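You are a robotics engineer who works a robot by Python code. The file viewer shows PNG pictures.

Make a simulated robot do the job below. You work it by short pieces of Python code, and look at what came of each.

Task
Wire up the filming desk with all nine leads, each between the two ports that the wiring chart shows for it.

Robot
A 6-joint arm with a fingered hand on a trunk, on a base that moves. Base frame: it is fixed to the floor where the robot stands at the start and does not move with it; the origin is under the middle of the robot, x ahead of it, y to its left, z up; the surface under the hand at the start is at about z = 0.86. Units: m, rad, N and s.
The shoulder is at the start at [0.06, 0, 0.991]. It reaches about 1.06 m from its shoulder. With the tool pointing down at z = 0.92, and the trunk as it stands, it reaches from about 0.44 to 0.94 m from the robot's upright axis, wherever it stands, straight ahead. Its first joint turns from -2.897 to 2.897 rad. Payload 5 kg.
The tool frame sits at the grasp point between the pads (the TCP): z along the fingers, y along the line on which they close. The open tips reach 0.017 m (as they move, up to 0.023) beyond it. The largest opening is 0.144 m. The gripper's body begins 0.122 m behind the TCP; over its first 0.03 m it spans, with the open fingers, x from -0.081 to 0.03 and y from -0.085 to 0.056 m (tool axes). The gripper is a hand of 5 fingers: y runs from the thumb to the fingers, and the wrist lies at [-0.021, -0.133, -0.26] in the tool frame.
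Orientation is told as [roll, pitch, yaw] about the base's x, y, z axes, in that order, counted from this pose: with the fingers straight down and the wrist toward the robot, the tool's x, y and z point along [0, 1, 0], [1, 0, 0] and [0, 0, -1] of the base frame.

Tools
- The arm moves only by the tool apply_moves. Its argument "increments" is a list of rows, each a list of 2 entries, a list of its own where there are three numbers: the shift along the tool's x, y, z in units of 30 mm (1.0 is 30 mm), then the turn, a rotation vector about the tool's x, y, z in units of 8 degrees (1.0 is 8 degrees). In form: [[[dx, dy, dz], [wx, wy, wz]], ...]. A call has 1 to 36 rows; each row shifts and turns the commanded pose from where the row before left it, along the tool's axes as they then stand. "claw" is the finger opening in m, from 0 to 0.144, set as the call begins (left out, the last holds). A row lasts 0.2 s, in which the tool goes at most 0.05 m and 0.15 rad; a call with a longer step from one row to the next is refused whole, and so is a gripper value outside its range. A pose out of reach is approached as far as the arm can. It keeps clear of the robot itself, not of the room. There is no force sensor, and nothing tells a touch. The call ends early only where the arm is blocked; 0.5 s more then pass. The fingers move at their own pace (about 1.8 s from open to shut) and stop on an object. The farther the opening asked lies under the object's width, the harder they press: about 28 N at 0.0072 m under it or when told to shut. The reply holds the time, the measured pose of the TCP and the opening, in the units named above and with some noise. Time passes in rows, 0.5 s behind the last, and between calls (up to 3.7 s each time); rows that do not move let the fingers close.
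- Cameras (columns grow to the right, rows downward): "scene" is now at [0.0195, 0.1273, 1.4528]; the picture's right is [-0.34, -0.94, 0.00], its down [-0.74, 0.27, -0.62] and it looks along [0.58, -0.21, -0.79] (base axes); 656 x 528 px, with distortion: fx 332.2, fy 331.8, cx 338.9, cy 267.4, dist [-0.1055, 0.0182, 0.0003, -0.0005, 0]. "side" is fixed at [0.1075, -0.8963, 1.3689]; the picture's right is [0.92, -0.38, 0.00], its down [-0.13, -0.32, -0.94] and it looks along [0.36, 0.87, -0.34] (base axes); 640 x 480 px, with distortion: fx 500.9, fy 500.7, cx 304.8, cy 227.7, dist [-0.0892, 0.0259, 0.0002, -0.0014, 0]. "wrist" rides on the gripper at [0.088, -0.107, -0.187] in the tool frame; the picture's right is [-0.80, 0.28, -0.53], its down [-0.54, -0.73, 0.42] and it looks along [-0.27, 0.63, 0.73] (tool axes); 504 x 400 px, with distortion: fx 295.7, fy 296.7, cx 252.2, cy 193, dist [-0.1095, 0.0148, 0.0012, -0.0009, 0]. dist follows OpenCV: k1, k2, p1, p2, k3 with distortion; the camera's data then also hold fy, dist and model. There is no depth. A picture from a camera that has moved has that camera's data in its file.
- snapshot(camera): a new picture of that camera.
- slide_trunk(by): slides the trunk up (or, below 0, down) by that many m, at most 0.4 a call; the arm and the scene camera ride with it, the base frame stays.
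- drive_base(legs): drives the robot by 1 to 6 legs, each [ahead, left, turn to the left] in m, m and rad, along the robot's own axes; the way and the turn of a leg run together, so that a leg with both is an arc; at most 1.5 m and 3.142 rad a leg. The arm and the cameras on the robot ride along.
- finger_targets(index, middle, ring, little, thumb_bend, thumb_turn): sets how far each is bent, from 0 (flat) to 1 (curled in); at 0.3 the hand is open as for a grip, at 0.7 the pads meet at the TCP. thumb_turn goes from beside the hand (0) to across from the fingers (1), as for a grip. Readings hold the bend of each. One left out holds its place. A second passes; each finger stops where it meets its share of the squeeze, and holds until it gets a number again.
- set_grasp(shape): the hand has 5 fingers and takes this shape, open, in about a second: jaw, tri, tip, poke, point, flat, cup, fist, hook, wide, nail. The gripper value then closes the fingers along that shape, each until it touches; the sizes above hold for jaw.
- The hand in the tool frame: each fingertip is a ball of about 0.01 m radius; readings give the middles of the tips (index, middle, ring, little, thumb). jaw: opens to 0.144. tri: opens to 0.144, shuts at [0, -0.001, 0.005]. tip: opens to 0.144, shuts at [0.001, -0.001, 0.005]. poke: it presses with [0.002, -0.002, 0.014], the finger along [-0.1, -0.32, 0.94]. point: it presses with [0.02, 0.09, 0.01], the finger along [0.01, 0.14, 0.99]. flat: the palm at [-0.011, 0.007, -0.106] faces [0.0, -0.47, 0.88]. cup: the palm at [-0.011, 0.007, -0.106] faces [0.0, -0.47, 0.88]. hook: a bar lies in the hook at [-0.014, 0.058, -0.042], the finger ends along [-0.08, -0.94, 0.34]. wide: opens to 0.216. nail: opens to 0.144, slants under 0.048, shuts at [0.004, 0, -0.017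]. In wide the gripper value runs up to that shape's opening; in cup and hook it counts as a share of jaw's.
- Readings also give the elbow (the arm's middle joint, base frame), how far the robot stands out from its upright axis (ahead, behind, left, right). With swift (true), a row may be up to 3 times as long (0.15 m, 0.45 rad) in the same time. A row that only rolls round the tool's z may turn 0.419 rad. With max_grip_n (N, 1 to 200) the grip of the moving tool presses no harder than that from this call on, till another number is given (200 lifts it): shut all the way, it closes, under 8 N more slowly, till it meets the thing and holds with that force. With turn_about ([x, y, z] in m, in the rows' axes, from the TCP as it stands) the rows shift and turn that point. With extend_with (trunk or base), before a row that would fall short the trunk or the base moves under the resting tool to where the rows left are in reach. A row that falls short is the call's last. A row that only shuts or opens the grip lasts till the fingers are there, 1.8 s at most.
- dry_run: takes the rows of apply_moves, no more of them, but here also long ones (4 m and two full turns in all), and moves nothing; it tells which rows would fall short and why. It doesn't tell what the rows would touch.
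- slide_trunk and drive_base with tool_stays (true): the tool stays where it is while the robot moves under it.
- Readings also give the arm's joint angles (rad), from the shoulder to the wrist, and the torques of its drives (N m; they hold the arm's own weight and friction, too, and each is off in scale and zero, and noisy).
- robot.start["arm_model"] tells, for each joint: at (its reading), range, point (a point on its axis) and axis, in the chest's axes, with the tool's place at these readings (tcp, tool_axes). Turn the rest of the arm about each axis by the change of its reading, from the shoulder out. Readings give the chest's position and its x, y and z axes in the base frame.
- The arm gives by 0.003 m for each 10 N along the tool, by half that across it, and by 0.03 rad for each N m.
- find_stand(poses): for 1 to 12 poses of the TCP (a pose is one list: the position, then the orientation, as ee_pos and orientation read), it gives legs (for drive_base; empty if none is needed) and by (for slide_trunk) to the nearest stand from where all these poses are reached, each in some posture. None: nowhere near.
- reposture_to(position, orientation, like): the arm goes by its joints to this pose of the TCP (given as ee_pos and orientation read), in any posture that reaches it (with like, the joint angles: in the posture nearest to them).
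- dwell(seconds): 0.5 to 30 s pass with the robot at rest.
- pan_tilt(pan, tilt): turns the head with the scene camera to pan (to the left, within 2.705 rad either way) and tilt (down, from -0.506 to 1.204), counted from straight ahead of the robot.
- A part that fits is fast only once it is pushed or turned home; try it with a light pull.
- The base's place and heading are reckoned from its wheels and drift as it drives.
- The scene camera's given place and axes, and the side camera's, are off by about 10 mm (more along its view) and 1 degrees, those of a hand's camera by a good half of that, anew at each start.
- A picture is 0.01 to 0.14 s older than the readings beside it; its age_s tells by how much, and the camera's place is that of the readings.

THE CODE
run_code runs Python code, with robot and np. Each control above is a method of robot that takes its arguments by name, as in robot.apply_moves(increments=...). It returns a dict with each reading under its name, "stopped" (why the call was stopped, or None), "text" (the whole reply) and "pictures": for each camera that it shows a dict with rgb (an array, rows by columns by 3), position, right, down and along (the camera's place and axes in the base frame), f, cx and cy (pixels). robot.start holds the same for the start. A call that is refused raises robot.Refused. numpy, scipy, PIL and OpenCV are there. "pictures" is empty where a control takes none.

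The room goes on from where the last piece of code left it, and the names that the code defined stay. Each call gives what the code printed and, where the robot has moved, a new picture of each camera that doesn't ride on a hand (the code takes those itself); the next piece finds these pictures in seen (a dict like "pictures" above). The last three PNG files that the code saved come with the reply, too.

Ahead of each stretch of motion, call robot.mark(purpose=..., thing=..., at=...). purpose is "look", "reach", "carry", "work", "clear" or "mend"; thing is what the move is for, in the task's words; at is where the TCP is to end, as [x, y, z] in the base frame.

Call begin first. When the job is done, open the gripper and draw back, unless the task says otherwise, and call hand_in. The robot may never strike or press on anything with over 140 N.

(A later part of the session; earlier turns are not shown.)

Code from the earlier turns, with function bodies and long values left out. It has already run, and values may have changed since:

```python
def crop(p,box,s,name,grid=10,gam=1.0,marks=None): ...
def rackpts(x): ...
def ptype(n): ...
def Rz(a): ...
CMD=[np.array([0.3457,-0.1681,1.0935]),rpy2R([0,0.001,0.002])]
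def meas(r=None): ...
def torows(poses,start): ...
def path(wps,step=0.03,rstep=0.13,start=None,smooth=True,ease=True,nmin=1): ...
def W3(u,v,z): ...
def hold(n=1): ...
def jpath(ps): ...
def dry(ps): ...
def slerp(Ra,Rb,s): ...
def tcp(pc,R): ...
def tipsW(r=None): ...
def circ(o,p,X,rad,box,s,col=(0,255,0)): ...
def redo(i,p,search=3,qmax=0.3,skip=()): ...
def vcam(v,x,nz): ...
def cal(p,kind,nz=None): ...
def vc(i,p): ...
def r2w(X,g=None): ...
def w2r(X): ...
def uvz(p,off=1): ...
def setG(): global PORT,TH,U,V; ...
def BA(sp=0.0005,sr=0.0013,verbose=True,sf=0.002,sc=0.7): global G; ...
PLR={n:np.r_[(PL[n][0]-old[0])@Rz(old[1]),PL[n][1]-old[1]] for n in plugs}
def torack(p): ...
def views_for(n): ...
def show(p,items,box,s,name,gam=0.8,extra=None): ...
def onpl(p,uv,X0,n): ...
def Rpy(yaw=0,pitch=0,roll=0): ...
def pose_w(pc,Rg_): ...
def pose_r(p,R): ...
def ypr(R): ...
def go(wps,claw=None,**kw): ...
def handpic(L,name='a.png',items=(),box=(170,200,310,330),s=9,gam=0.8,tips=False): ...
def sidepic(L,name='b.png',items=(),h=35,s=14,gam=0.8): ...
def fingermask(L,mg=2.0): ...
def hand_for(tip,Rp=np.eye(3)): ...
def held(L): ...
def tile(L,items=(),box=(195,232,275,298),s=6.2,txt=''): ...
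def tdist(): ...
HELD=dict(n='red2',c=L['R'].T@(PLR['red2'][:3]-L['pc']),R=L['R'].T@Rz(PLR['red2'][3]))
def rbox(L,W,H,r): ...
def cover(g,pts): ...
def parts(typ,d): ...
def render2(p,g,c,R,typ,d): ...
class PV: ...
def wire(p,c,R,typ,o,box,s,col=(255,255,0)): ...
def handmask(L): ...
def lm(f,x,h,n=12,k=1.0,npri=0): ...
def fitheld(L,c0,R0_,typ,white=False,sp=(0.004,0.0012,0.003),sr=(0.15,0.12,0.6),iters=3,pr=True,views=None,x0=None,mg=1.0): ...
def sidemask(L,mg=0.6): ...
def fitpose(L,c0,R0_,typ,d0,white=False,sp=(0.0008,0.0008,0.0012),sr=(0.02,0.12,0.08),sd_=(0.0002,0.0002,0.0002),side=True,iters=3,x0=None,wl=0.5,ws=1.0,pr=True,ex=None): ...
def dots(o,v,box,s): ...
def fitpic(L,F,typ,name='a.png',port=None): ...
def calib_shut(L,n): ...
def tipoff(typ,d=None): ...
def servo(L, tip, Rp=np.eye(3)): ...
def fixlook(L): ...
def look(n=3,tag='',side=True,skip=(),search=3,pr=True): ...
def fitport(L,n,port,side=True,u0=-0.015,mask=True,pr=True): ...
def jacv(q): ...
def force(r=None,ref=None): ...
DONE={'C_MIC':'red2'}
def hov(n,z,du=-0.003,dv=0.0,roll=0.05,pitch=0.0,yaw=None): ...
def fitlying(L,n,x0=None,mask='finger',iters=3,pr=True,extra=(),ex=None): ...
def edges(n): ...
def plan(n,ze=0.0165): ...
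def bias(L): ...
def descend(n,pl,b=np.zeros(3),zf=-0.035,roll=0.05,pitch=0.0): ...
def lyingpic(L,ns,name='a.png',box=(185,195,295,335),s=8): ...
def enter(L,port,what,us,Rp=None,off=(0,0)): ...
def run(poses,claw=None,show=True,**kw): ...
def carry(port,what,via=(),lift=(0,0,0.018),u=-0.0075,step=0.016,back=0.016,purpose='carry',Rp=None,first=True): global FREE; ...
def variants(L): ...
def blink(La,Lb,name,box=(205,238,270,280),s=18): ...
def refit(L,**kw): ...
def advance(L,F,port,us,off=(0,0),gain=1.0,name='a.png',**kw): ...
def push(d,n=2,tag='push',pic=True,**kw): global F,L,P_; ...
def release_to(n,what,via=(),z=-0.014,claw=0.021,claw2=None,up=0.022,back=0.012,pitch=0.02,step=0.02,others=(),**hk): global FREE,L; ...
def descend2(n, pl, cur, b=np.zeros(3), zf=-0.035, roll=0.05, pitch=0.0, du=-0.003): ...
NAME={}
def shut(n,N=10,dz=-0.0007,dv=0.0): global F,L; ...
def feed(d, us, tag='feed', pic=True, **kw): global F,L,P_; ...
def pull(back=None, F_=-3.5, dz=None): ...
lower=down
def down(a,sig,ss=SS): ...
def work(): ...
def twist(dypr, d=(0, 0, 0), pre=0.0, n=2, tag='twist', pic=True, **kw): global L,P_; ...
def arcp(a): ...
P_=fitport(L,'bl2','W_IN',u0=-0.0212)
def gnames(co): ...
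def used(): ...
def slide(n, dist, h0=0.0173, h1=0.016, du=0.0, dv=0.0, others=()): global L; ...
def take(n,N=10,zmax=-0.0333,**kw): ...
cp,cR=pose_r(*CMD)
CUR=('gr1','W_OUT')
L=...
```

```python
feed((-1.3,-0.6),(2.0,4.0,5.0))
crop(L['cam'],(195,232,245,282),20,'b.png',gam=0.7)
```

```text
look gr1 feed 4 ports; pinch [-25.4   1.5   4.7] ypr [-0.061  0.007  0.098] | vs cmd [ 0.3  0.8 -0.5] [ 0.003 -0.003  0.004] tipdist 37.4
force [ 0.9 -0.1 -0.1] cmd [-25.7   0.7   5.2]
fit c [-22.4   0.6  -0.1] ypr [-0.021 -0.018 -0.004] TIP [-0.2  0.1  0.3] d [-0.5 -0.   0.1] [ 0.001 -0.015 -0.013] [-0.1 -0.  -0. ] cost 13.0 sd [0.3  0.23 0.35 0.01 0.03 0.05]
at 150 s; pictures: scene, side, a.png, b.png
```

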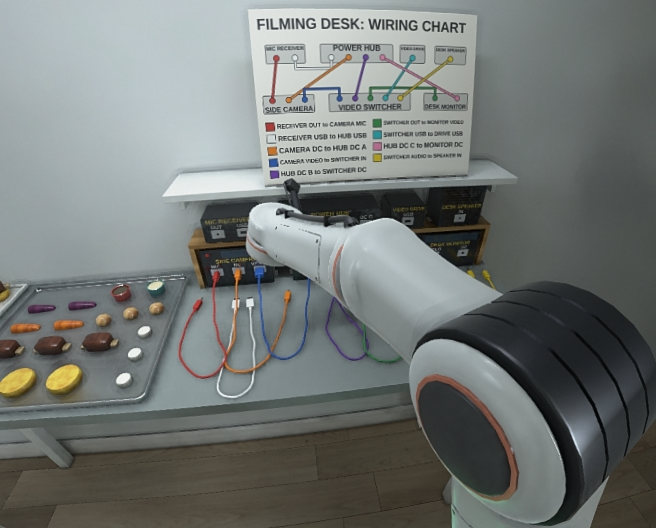

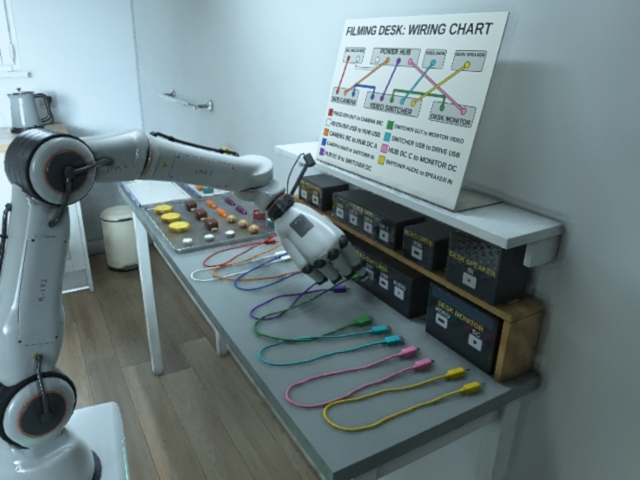

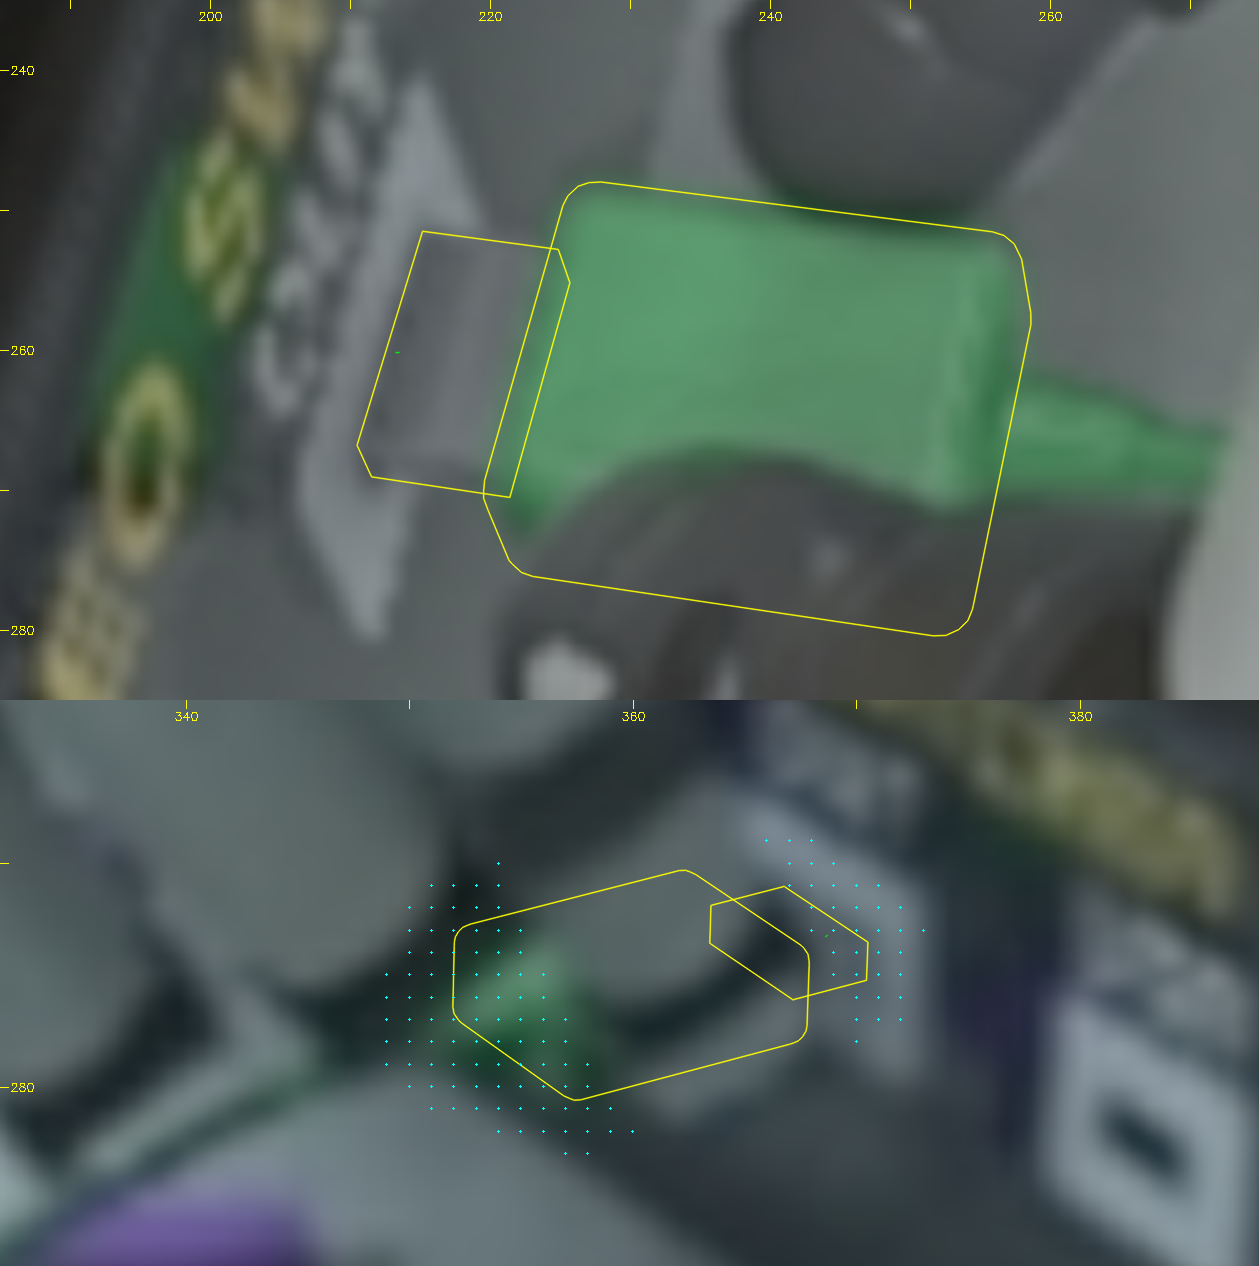

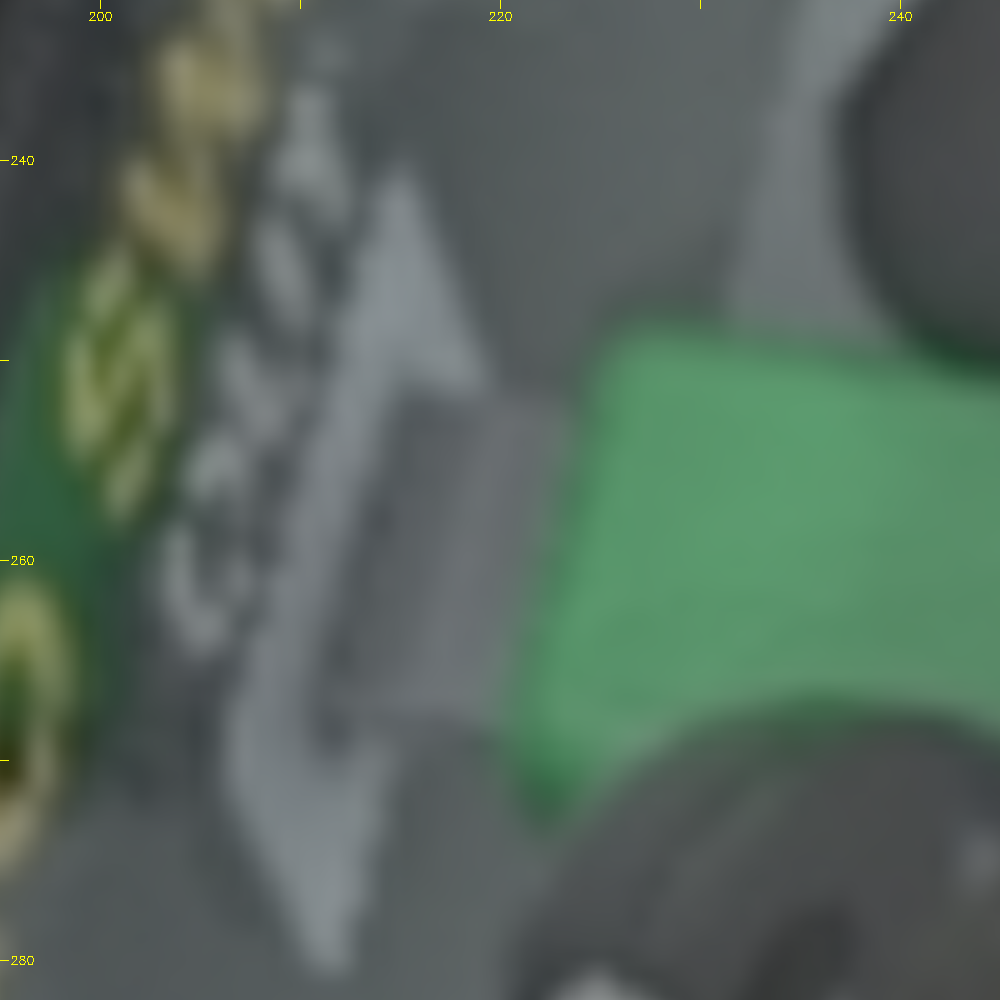

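```python
work();push((5.0,-0.1,-1.1),n=3,claw=0.0,max_grip_n=14)
```

```text
look gr1 push 5 ports; pinch [-23.1   0.9   3.4] ypr [-0.062  0.007  0.097] | vs cmd [-2.4  0.3 -0.6] [ 0.002 -0.002  0.003] tipdist 36.3
force [ 5.  -0.2 -1.4] cmd [-20.7   0.6   4.1]
in port W_OUT gap mm 7.14 ypr [-0.013 -0.075  0.002] off [ 0.3 -0.2] cost 11.0
plug in hand mm [ 2.2 -0.4 -4.6]
at 151 s; pictures: scene, side, a.png
```

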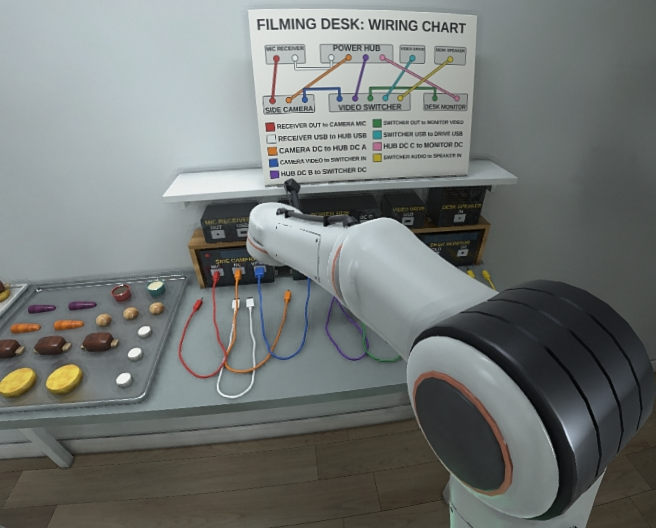

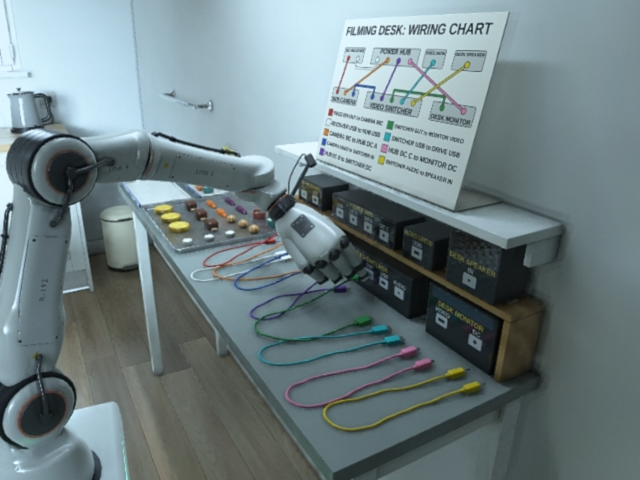

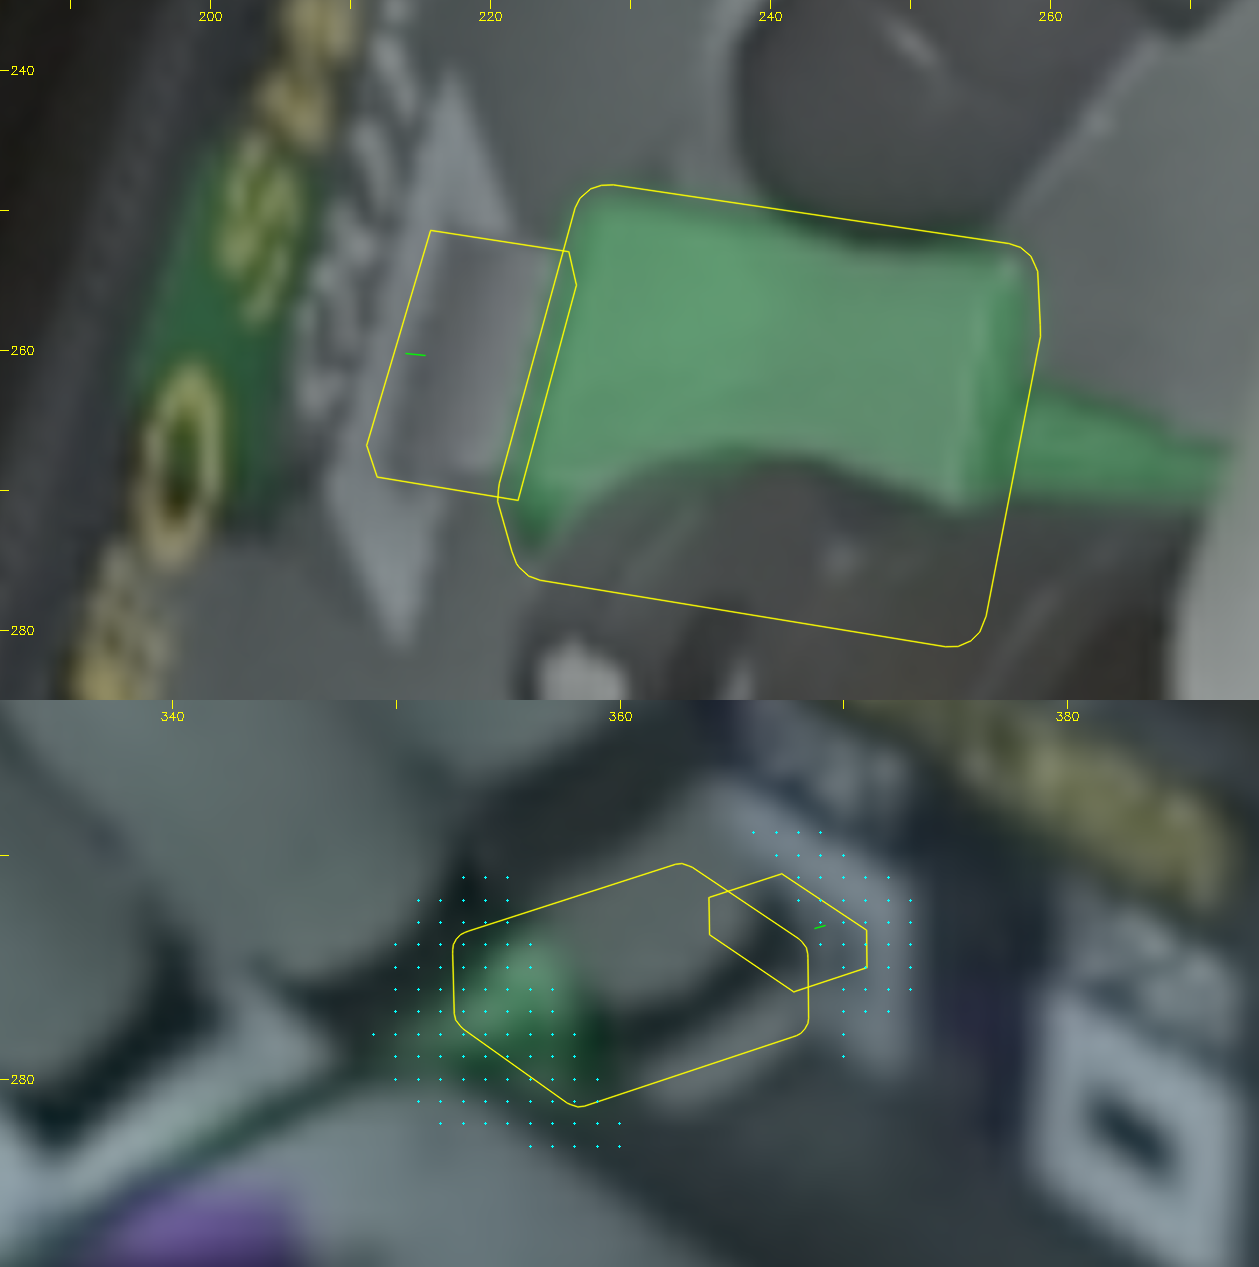

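```python
push((4.0,0.0,0.3),n=2,claw=0.0,max_grip_n=17)
```

```text
look gr1 push 3 ports; pinch [-21.1   1.1   5.1] ypr [-0.064  0.009  0.1  ] | vs cmd [-4.5  0.5  0.8] [-0.    -0.     0.006] tipdist 35.6
force [12.2 -0.  -2.8] cmd [-16.7   0.6   4.4]
in port W_OUT gap mm 6.56 ypr [ 0.011 -0.02  -0.002] off [ 0.1 -0. ] cost 8.0
plug in hand mm [ 0.7 -1.2 -5.4]
at 152 s; pictures: scene, side, a.png
```

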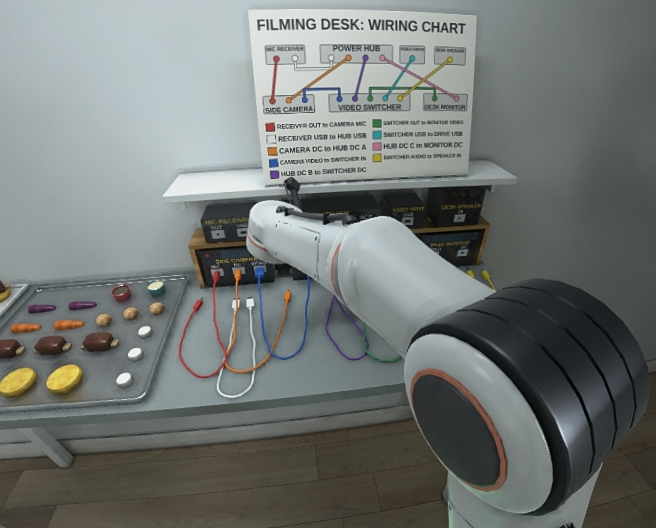

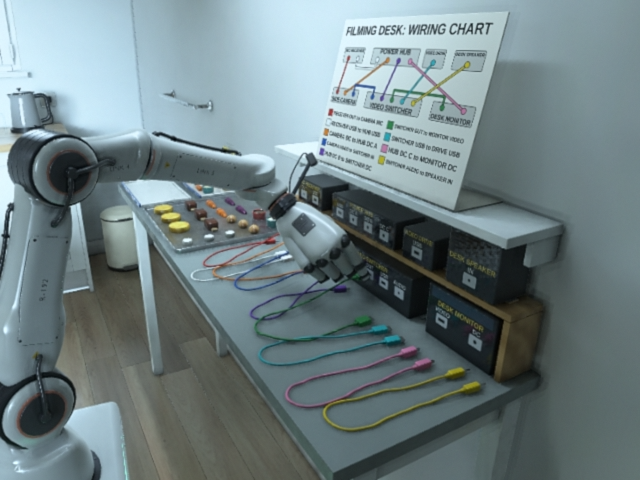

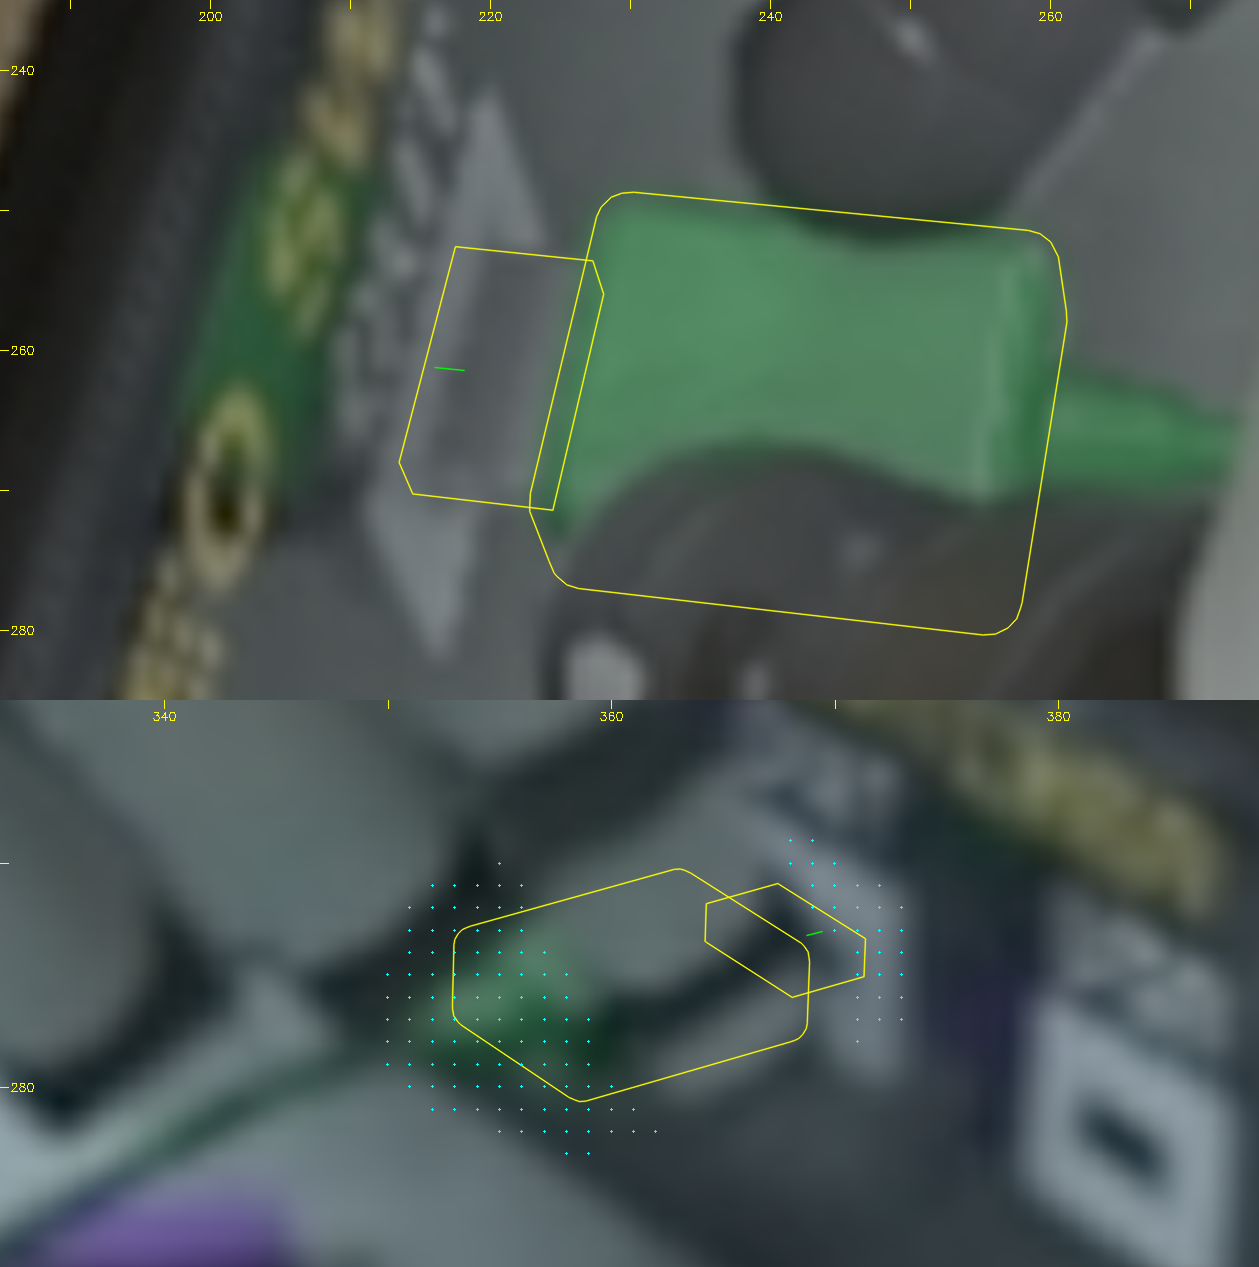

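```python
push((1.0,0.0,-2.0),n=2,claw=0.0,max_grip_n=20)
```

```text
look gr1 push 5 ports; pinch [-20.8   0.4   3.9] ypr [-0.066  0.012  0.095] | vs cmd [-5.2 -0.2  1.6] [-0.002  0.003  0.001] tipdist 34.5
force [14.1  0.3 -4. ] cmd [-15.7   0.6   2.4]
in port W_OUT gap mm 6.52 ypr [ 0.031 -0.052 -0.005] off [-0. -0.] cost 10.1
plug in hand mm [ 0.5 -0.9 -4.7]
at 152 s; pictures: scene, side, a.png
```

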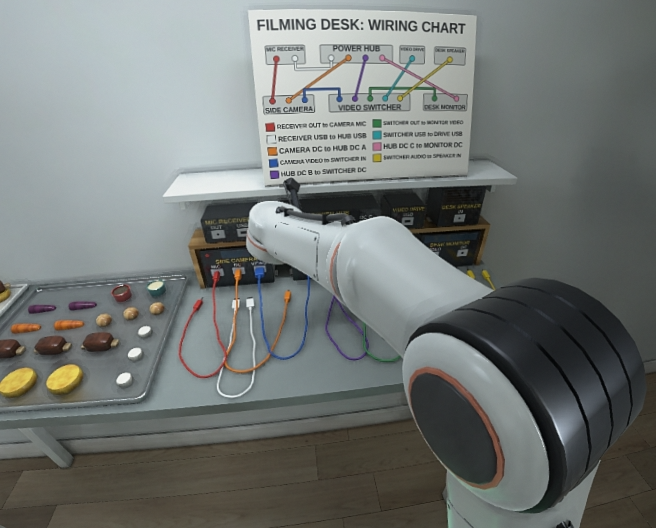

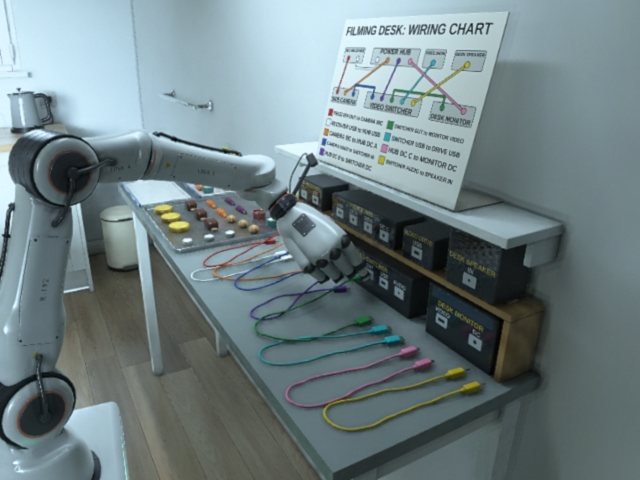

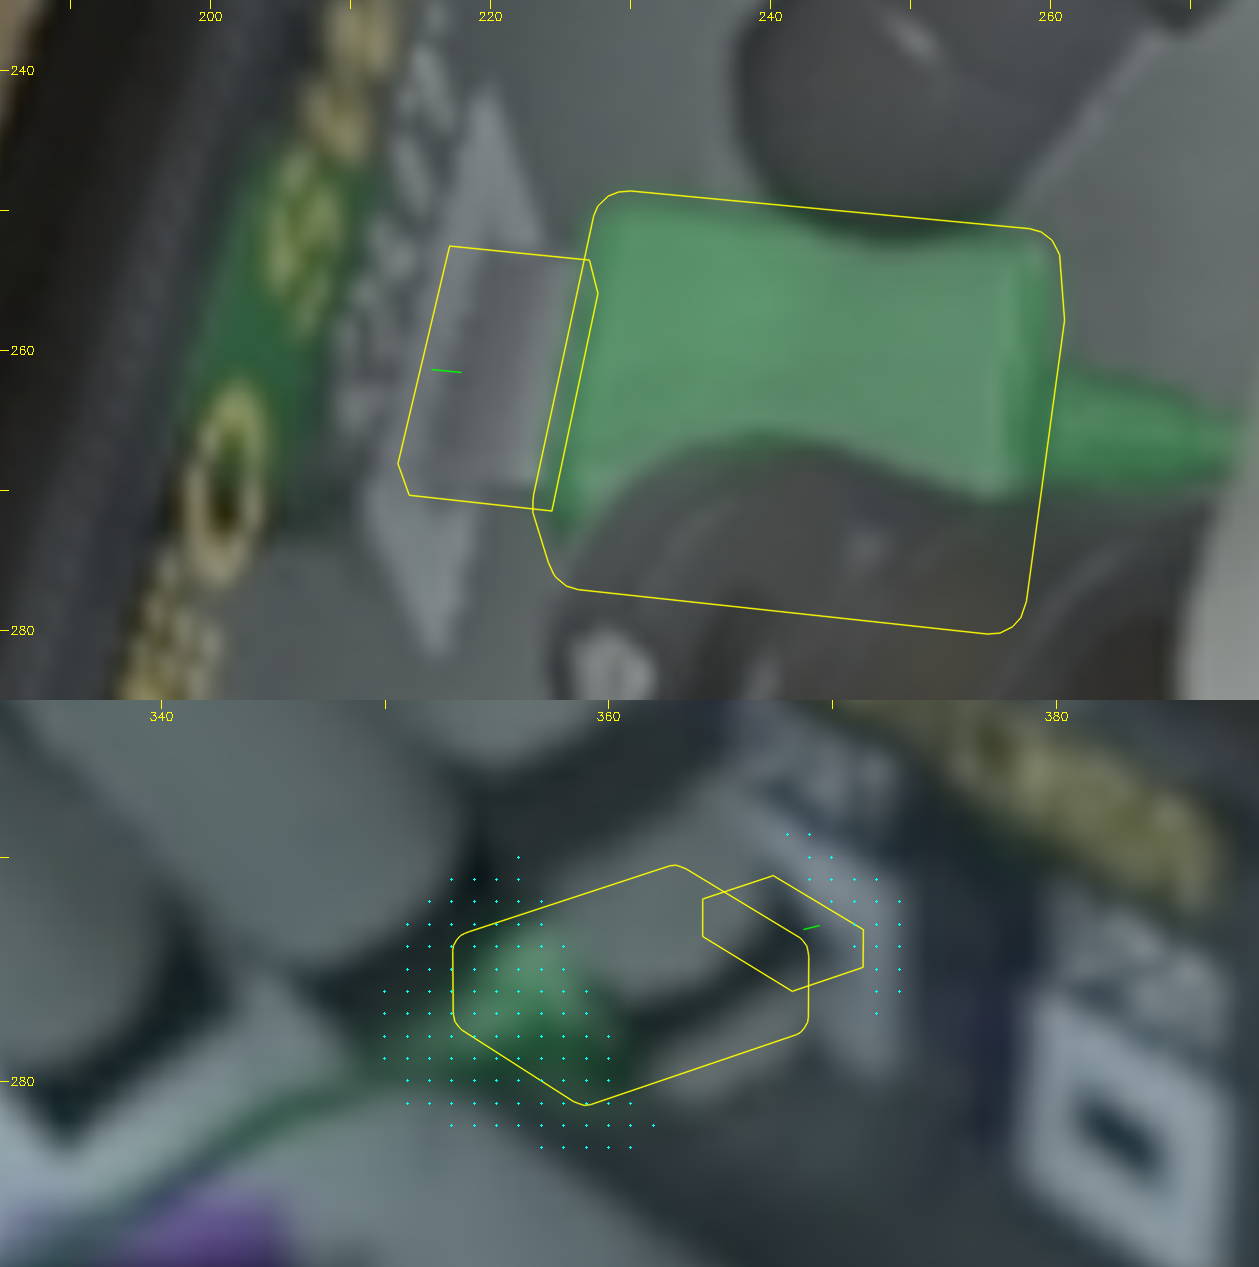

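```python
def seq(ds,tag='seq',pic=True,**kw):
    # ds: offsets in mm from the present command
    global L,P_
    cp,cR=pose_r(*CMD)
    run([pose_w(cp+np.array(d)/1000,cR) for d in ds],show=False,**kw)
    L=look(tag=CUR[0]+' '+tag,n=4,skip=tuple(DONE)+(CUR[1],));print('force',force(),'cmd',(L['cmd'][0]*1000).round(1))
    P_=fitport(L,CUR[0],CUR[1],u0=P_['c'][0]+0.0005)
    print('plug in hand mm',((P_['c']-L['pc'])*1000).round(1))
    if pic: fitpic(L,P_,ptype(CUR[0]),port=CUR[1])
seq([(-3,0.2,1.2),(-6,0.4,2.4),(-6,0.4,3.4),(-5,0.4,4.0),(-3.8,0.4,4.2),(-2.8,0.4,4.0)])
```

```text
look gr1 seq 3 ports; pinch [-21.5   1.1   5.8] ypr [-0.064  0.013  0.093] | vs cmd [-3.1  0.2 -0.6] [ 0.     0.004 -0.   ] tipdist 34.7
force [ 7.1 -1.4 -0.3] cmd [-18.5   1.    6.4]
in port W_OUT gap mm 6.43 ypr [ 0.01  -0.009  0.001] off [ 0.1 -0. ] cost 8.0
plug in hand mm [ 1.3 -1.2 -6. ]
at 154 s; pictures: scene, side, a.png
```

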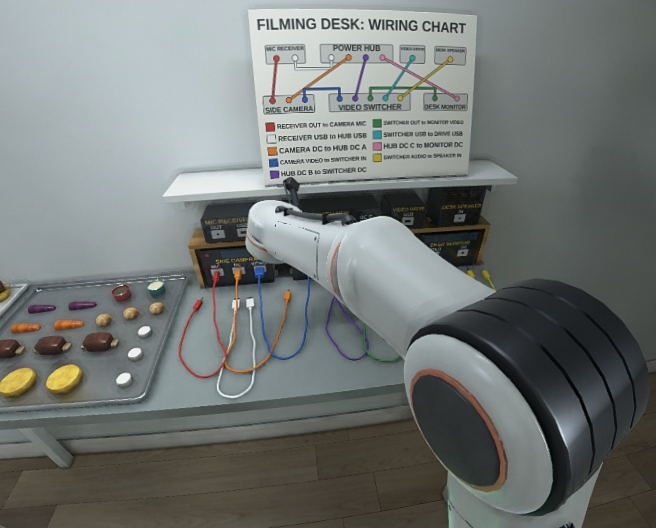

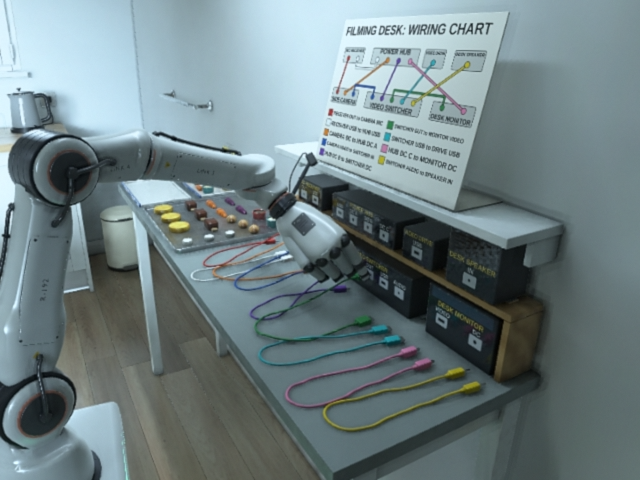

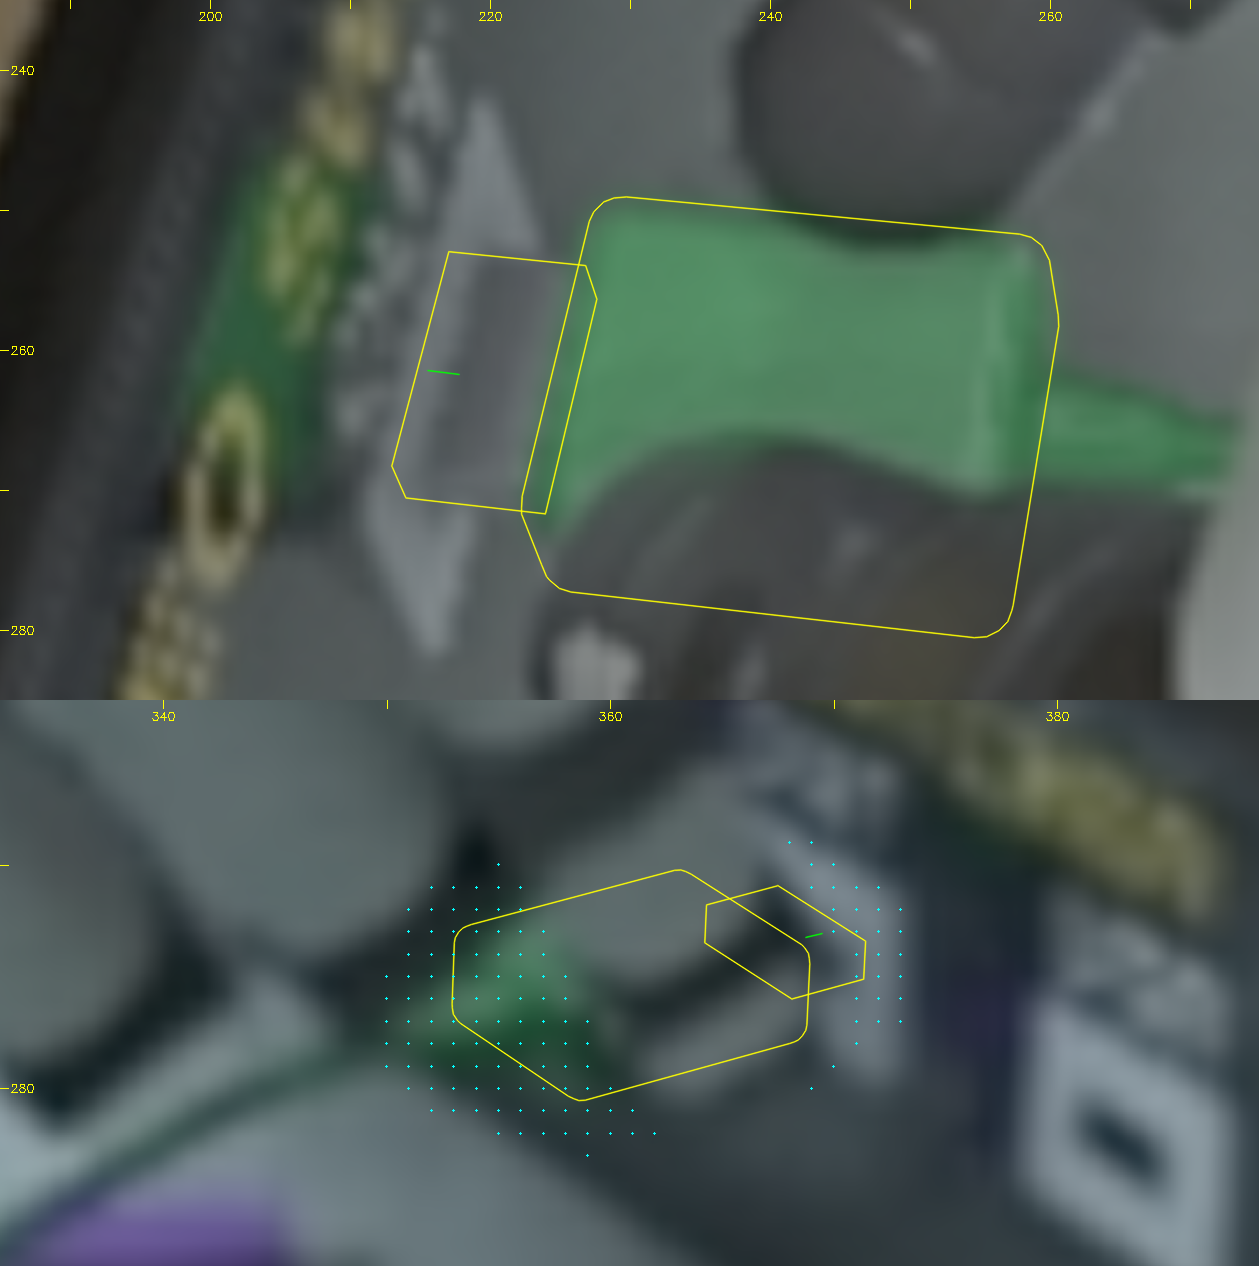

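```python
push((2.5,0.1,-0.7),n=2)
```

```text
look gr1 push 5 ports; pinch [-20.4   1.9   5.7] ypr [-0.066  0.013  0.094] | vs cmd [-4.5  0.9  0. ] [-0.002  0.004 -0.   ] tipdist 34.6
force [10.6  0.5 -1.4] cmd [-16.    1.1   5.7]
in port W_OUT gap mm 5.36 ypr [-0.012 -0.013  0.001] off [ 0.2 -0.1] cost 8.9
plug in hand mm [ 1.2 -1.6 -6. ]
at 154 s; pictures: scene, side, a.png
```

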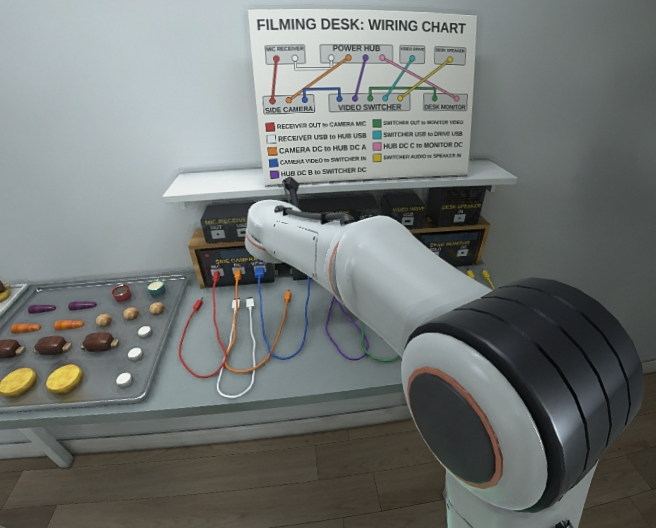

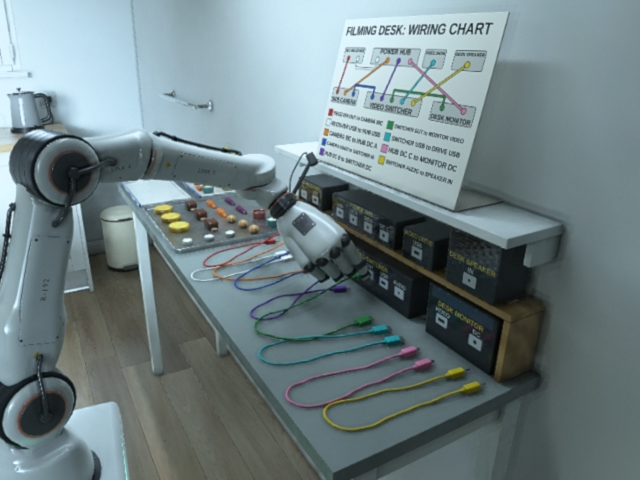

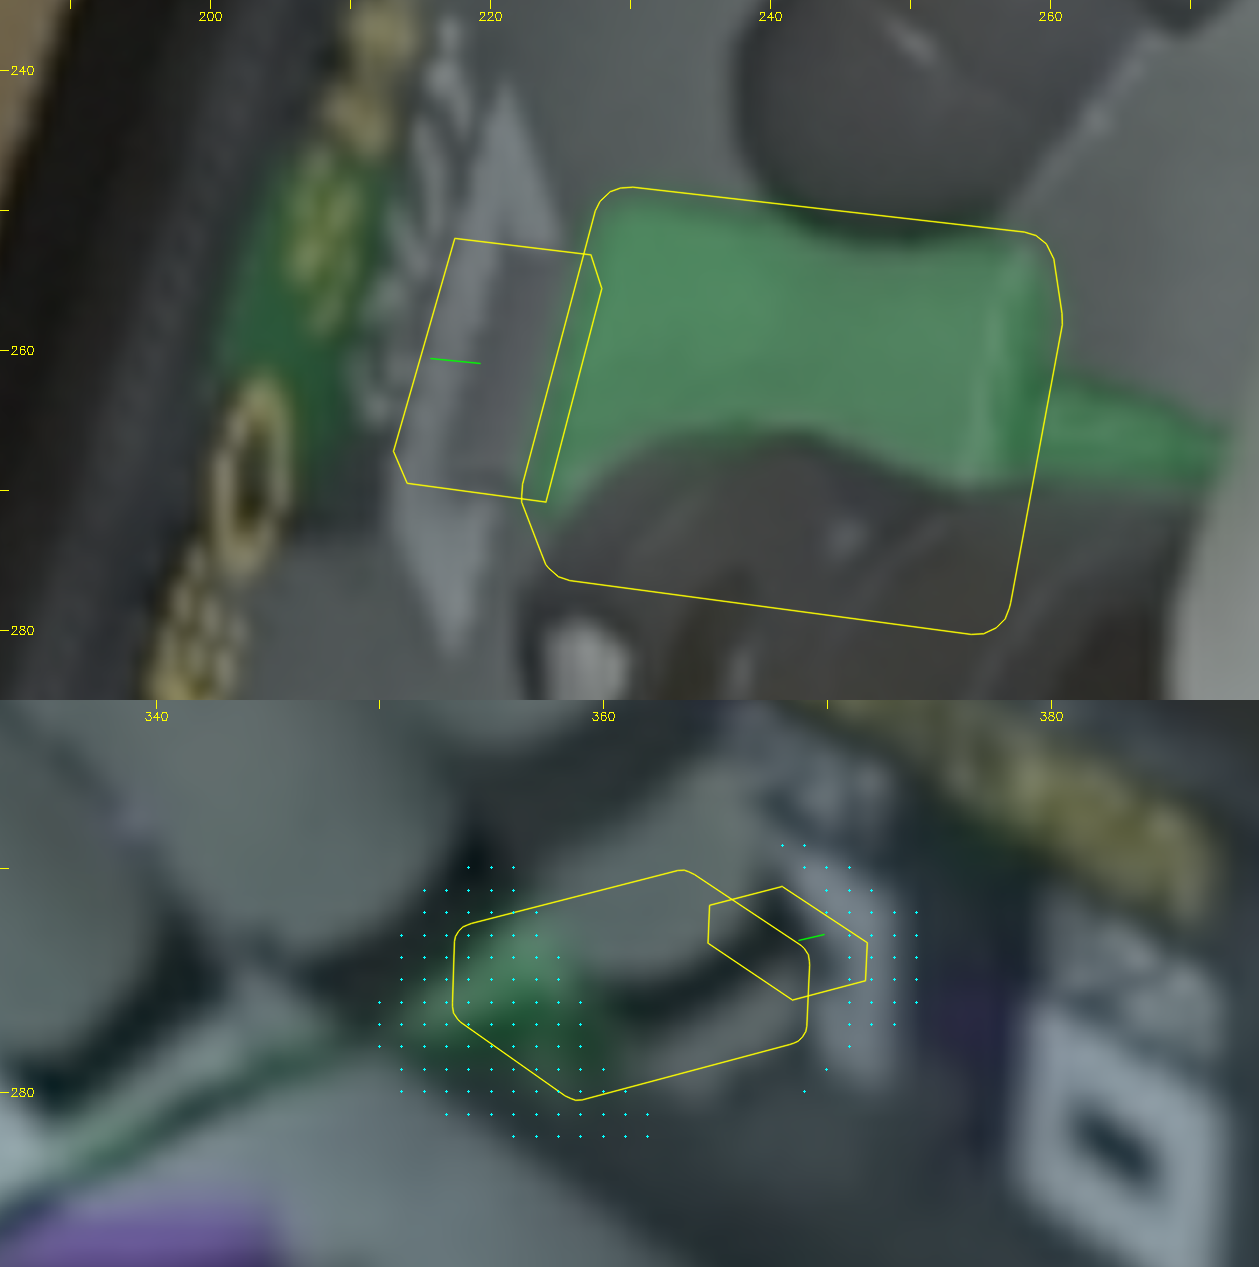

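```python
push((7.0,-0.2,-0.7),n=3,claw=0.0,max_grip_n=21)
```

```text
look gr1 push 4 ports; pinch [-14.7   2.    5.9] ypr [-0.066  0.015  0.095] | vs cmd [-5.7  1.1  0.9] [-0.002  0.006  0.001] tipdist 35.2
force [14.5 -1.1 -4.2] cmd [-9.   0.9  5. ]
in port W_OUT gap mm 0.21 ypr [-0.015 -0.028  0.013] off [ 0.3 -0.2] cost 26.3
plug in hand mm [ 0.7 -1.5 -6.5]
at 155 s; pictures: scene, side, a.png
```

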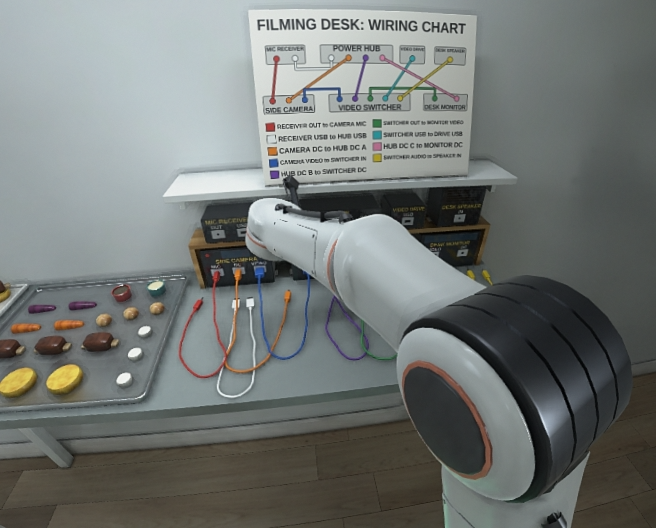

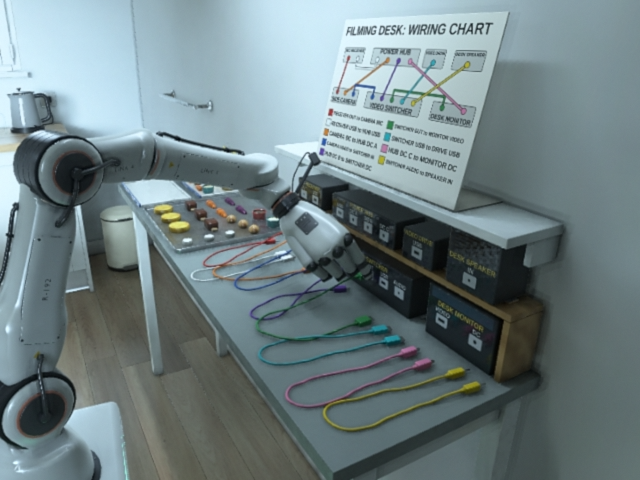

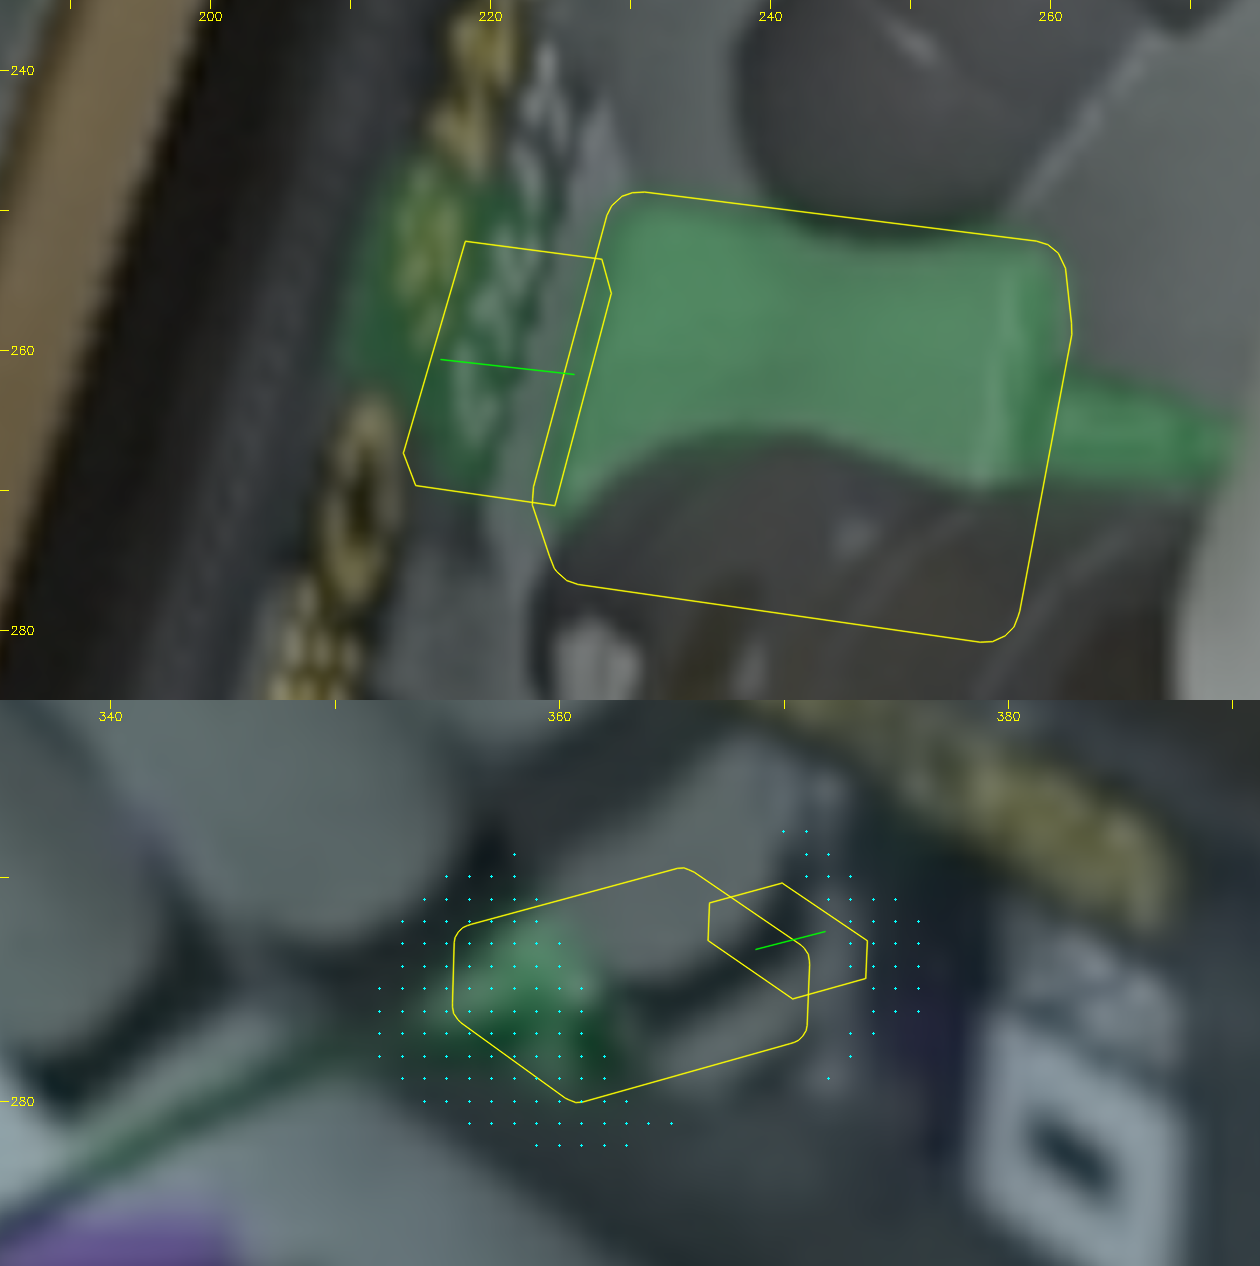

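```python
def finish(extra=1.2,back=8.8,dz=1.6):
    cp,cR=pose_r(*CMD)
    run([pose_w(cp+[extra/1000,0,-0.0002],cR)]*2,show=False);print('last press',force())
    cp,cR=pose_r(*CMD)
    robot.mark(purpose='work',thing='light pull on '+NAME[CUR[0]]+' in '+CUR[1],at=pose_w(cp+[-(back+extra)/1000,0,0],cR)[0].tolist())
    push((-(back+extra),0.1,dz),n=3,tag='pull')
finish()
```

```text
last press [17.3 -0.9 -3.4]
look gr1 pull 6 ports; pinch [-15.7   0.9   6.2] ypr [-0.062  0.009  0.093] | vs cmd [ 2.  -0.1 -0.2] [ 0.002 -0.    -0.001] tipdist 33.5
force [-4.9 -0.4 -0.1] cmd [-17.8   1.    6.4]
in port W_OUT gap mm 0.11 ypr [-0.014 -0.022  0.004] off [ 0.3 -0.2] cost 24.9
plug in hand mm [ 1.8 -0.4 -6.6]
at 157 s; pictures: scene, side, a.png
```

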